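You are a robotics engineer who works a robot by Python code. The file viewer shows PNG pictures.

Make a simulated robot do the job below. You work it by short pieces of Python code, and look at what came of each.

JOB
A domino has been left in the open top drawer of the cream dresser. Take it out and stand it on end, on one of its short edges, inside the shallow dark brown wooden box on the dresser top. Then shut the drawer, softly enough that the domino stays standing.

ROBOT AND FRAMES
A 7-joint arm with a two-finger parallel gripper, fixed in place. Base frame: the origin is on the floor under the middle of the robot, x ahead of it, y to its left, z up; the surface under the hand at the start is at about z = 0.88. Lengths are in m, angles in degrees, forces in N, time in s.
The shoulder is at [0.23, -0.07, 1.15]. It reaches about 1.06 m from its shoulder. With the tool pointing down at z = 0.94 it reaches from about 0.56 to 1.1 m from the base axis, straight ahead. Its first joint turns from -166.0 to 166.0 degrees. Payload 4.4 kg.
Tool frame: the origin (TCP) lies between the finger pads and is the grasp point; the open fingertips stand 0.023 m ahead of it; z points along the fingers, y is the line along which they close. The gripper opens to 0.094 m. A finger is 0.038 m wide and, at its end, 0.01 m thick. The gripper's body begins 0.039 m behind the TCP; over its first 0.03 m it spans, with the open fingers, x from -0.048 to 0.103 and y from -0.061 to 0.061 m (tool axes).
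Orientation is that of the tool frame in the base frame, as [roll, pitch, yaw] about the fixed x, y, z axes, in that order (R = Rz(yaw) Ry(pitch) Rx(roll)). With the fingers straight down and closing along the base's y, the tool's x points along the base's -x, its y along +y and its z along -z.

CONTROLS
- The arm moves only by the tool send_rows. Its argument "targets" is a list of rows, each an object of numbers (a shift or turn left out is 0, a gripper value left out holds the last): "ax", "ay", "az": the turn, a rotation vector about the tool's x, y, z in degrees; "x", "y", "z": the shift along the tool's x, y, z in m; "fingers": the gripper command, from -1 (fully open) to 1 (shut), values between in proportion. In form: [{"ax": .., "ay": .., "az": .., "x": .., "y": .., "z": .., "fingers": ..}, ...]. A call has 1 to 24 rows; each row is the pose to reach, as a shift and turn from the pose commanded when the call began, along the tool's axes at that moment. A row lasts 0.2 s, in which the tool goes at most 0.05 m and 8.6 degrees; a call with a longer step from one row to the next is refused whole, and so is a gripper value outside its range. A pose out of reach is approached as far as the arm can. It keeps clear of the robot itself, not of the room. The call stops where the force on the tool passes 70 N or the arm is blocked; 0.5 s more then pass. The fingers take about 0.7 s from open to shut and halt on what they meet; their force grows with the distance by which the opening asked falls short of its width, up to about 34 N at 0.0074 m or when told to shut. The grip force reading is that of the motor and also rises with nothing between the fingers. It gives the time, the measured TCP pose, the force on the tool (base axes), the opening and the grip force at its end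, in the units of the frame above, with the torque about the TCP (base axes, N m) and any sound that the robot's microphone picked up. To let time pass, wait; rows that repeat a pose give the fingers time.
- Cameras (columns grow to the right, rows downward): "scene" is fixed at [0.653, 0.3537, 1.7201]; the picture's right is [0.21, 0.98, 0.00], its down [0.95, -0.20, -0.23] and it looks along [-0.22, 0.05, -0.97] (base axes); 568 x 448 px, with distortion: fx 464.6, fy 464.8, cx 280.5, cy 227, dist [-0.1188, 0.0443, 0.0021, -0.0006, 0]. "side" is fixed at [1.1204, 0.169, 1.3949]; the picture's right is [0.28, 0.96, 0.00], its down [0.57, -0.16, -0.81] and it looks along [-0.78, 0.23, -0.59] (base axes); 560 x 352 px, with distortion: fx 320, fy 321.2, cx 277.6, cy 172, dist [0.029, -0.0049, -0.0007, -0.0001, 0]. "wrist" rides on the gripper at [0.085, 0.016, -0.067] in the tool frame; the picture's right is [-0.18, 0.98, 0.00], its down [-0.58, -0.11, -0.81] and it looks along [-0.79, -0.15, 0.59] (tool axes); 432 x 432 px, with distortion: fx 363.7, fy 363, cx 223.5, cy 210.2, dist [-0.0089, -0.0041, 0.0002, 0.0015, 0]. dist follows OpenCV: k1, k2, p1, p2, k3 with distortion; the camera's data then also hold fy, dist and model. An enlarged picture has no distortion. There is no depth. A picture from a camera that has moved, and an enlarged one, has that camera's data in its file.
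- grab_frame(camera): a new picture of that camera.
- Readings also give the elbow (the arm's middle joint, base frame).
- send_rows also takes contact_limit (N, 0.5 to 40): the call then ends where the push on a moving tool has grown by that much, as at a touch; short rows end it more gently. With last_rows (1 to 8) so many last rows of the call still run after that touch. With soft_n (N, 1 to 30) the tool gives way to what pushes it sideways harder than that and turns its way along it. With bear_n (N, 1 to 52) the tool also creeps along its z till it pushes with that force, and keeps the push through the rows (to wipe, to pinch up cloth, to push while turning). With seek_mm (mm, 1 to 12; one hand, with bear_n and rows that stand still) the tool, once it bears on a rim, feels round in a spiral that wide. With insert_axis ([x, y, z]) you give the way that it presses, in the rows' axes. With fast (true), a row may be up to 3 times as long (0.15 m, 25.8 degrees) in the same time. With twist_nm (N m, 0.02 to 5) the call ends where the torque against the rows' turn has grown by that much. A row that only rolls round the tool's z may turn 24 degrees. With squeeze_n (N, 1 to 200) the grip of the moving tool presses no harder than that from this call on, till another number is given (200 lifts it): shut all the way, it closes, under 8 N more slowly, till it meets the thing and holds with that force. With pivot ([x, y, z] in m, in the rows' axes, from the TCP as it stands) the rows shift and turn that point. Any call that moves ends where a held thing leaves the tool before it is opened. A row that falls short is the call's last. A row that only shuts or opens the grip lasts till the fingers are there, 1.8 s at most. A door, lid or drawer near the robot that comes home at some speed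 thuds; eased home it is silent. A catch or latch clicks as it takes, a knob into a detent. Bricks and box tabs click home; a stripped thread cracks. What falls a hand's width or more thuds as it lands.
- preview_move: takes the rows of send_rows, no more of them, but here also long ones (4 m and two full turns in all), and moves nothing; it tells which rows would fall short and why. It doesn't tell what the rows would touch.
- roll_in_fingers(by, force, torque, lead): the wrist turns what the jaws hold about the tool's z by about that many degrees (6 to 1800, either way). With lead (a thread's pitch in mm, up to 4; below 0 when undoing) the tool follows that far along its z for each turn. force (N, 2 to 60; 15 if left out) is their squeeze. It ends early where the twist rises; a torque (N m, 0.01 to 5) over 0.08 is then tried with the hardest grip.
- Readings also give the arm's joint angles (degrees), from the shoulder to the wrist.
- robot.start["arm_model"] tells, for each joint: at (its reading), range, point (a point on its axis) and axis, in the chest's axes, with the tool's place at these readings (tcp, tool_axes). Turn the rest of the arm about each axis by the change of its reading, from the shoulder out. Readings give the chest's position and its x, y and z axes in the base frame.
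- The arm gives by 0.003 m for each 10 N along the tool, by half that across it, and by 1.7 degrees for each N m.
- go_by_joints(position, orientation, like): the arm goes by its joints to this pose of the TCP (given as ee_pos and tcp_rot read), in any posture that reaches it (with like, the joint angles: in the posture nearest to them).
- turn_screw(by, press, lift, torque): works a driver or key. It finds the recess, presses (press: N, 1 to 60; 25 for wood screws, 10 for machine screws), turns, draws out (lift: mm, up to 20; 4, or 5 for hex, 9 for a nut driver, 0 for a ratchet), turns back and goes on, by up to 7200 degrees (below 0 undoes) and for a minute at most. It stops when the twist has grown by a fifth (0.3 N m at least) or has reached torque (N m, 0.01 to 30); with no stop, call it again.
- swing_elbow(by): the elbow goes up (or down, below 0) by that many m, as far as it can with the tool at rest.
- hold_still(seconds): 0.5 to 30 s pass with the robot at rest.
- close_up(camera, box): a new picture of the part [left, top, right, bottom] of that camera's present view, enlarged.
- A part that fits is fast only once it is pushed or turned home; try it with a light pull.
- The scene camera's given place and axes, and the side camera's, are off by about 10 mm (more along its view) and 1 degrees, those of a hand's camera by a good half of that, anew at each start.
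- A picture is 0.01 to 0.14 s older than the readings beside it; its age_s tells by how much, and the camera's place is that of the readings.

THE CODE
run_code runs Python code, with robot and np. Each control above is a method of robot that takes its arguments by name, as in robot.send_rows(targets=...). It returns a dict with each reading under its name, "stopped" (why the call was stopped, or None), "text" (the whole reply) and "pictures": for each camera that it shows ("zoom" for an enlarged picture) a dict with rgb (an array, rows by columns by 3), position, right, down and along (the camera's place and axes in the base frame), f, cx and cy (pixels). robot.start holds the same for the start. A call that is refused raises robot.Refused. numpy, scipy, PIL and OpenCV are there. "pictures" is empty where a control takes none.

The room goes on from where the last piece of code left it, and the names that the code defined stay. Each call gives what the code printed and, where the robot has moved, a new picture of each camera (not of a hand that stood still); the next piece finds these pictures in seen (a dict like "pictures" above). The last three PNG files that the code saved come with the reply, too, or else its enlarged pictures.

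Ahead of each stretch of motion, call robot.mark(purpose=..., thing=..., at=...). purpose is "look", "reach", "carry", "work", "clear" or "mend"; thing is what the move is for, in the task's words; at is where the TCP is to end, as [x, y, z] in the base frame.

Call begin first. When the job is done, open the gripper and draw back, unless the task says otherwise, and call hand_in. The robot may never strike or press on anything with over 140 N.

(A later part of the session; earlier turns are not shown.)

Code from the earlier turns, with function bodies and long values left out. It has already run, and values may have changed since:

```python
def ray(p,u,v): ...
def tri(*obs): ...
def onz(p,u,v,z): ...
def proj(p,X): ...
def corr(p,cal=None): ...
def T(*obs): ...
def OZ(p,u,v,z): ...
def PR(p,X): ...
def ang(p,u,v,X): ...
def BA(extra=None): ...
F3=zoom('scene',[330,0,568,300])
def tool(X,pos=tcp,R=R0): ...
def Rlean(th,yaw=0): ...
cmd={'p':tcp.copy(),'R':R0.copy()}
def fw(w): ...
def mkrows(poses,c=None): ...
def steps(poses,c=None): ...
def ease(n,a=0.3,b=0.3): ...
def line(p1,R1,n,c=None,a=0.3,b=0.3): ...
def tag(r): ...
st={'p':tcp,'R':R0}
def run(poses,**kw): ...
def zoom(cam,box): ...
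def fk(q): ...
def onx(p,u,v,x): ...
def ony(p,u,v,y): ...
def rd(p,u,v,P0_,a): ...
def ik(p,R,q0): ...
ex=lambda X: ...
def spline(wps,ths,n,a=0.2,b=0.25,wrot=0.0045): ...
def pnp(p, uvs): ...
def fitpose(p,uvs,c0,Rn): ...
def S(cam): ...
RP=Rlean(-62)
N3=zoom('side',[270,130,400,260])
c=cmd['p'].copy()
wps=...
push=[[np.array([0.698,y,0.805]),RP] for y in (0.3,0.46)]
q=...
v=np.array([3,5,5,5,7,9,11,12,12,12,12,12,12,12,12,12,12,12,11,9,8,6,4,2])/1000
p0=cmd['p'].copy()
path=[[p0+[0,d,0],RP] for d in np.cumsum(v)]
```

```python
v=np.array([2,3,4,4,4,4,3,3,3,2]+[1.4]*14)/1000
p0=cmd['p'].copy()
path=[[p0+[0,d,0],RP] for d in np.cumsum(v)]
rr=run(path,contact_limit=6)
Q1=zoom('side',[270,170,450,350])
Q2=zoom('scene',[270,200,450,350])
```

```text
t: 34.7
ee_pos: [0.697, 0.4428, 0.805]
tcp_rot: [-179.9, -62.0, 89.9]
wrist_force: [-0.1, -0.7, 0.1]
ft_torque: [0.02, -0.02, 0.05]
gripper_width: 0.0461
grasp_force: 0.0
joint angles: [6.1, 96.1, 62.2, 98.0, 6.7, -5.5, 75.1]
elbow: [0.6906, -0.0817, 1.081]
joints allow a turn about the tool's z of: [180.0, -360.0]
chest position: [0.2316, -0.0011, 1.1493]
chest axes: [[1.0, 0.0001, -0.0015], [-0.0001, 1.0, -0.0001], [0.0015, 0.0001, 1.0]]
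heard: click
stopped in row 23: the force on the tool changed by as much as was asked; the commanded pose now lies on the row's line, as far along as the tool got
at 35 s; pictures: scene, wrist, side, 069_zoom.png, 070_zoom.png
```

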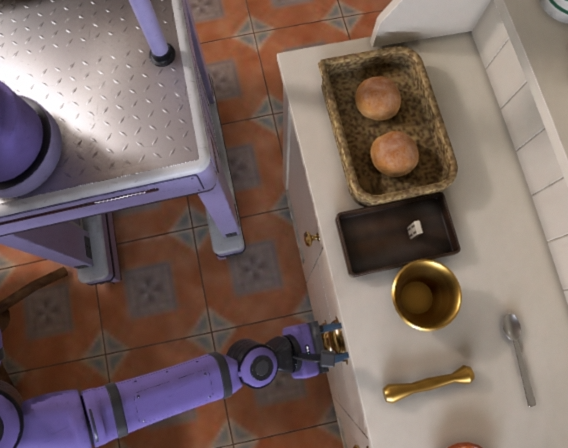

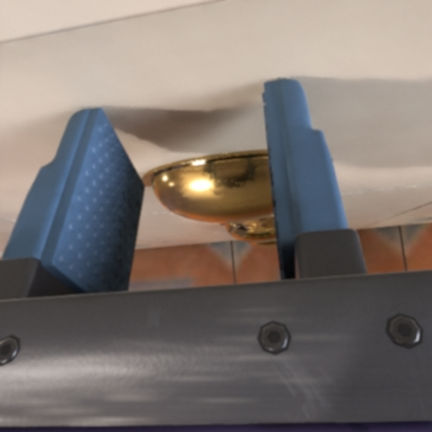

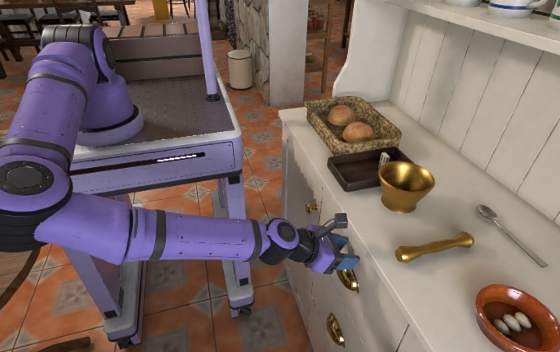

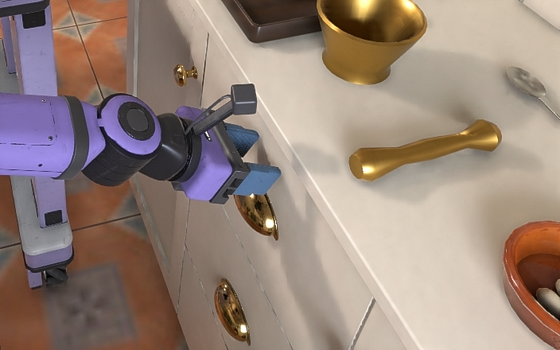

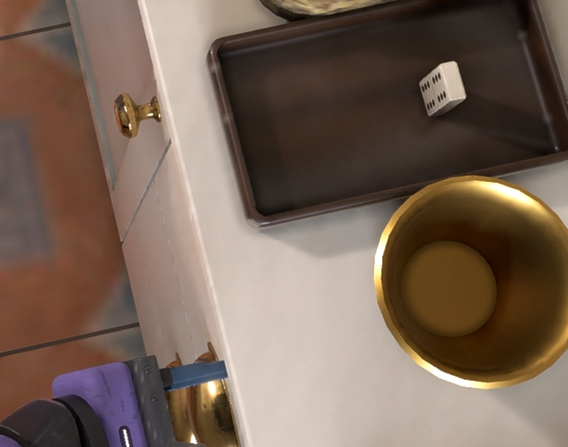

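```python
goal=cmd['p']+[0,-0.13,0.05]
robot.mark(purpose='clear',thing='top drawer',at=[float(x) for x in goal.round(3)])
path=line(goal,cmd['R'],8,a=0.4,b=0.4)
for i,q in enumerate(path): q.append(fw(0.046)+(-1-fw(0.046))*float(np.clip((i-1)/5,0,1)))
rr=run(path)
U1=zoom('side',[270,170,450,350])
U2=zoom('scene',[380,200,455,260])
U3=zoom('side',[345,135,415,185])
```

```text
t: 37.2
ee_pos: [0.6964, 0.3161, 0.8562]
tcp_rot: [-179.6, -62.1, 89.8]
wrist_force: [-0.6, -0.1, 0.0]
ft_torque: [0.0, -0.03, 0.0]
gripper_width: 0.0939
grasp_force: 0.0
joint angles: [21.6, 89.3, 60.9, 112.5, 7.1, -2.9, 73.2]
elbow: [0.6773, -0.2083, 1.136]
joints allow a turn about the tool's z of: [180.0, -360.0]
chest position: [0.2316, -0.0014, 1.1493]
chest axes: [[1.0, -0.0001, -0.0015], [0.0001, 1.0, 0.0002], [0.0015, -0.0002, 1.0]]
at 37 s; pictures: scene, wrist, side, 073_zoom.png, 074_zoom.png, 075_zoom.png
```

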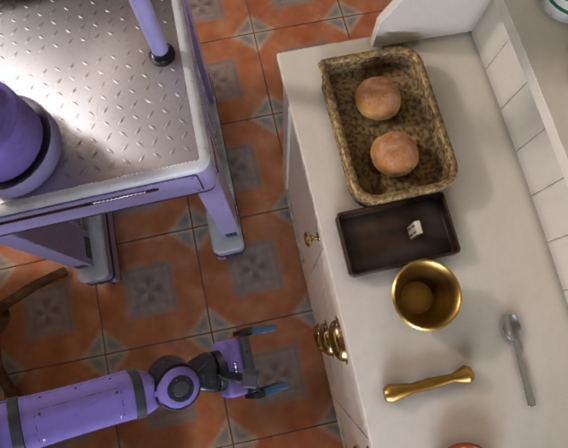

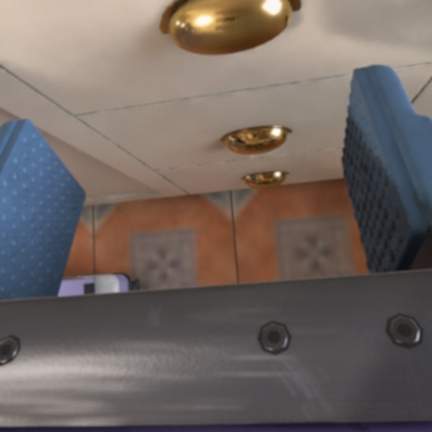

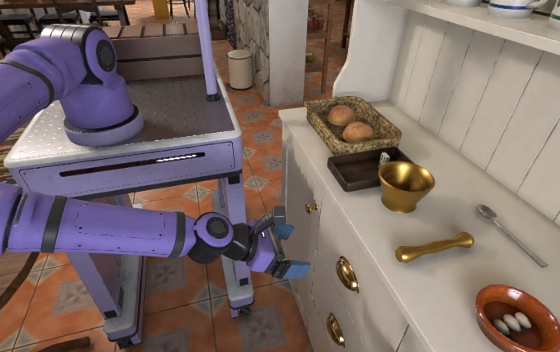

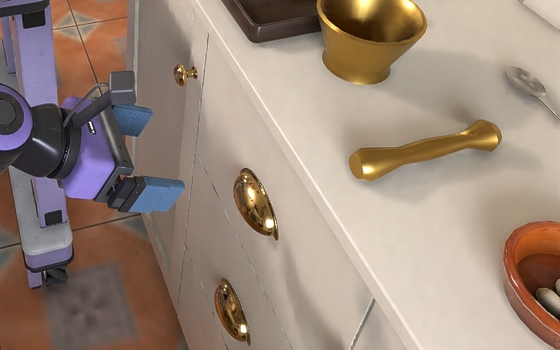

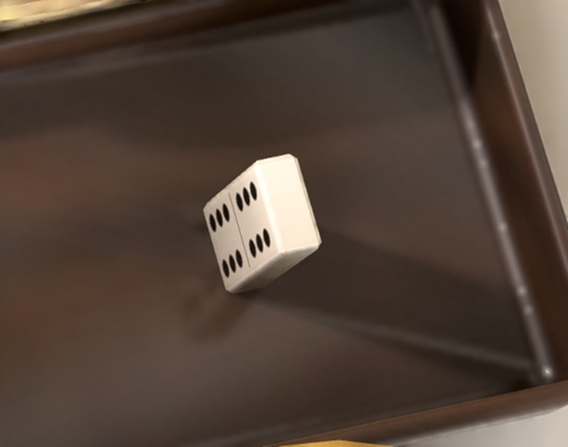

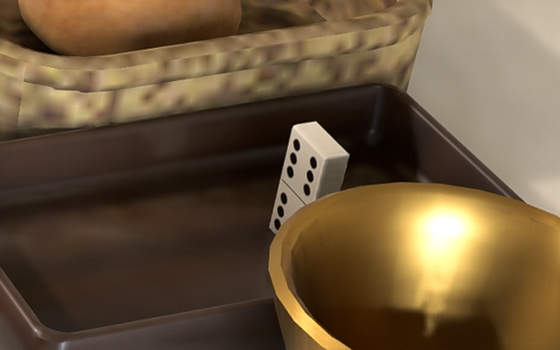

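Request:
hand_in()

```text
Handed in.
```

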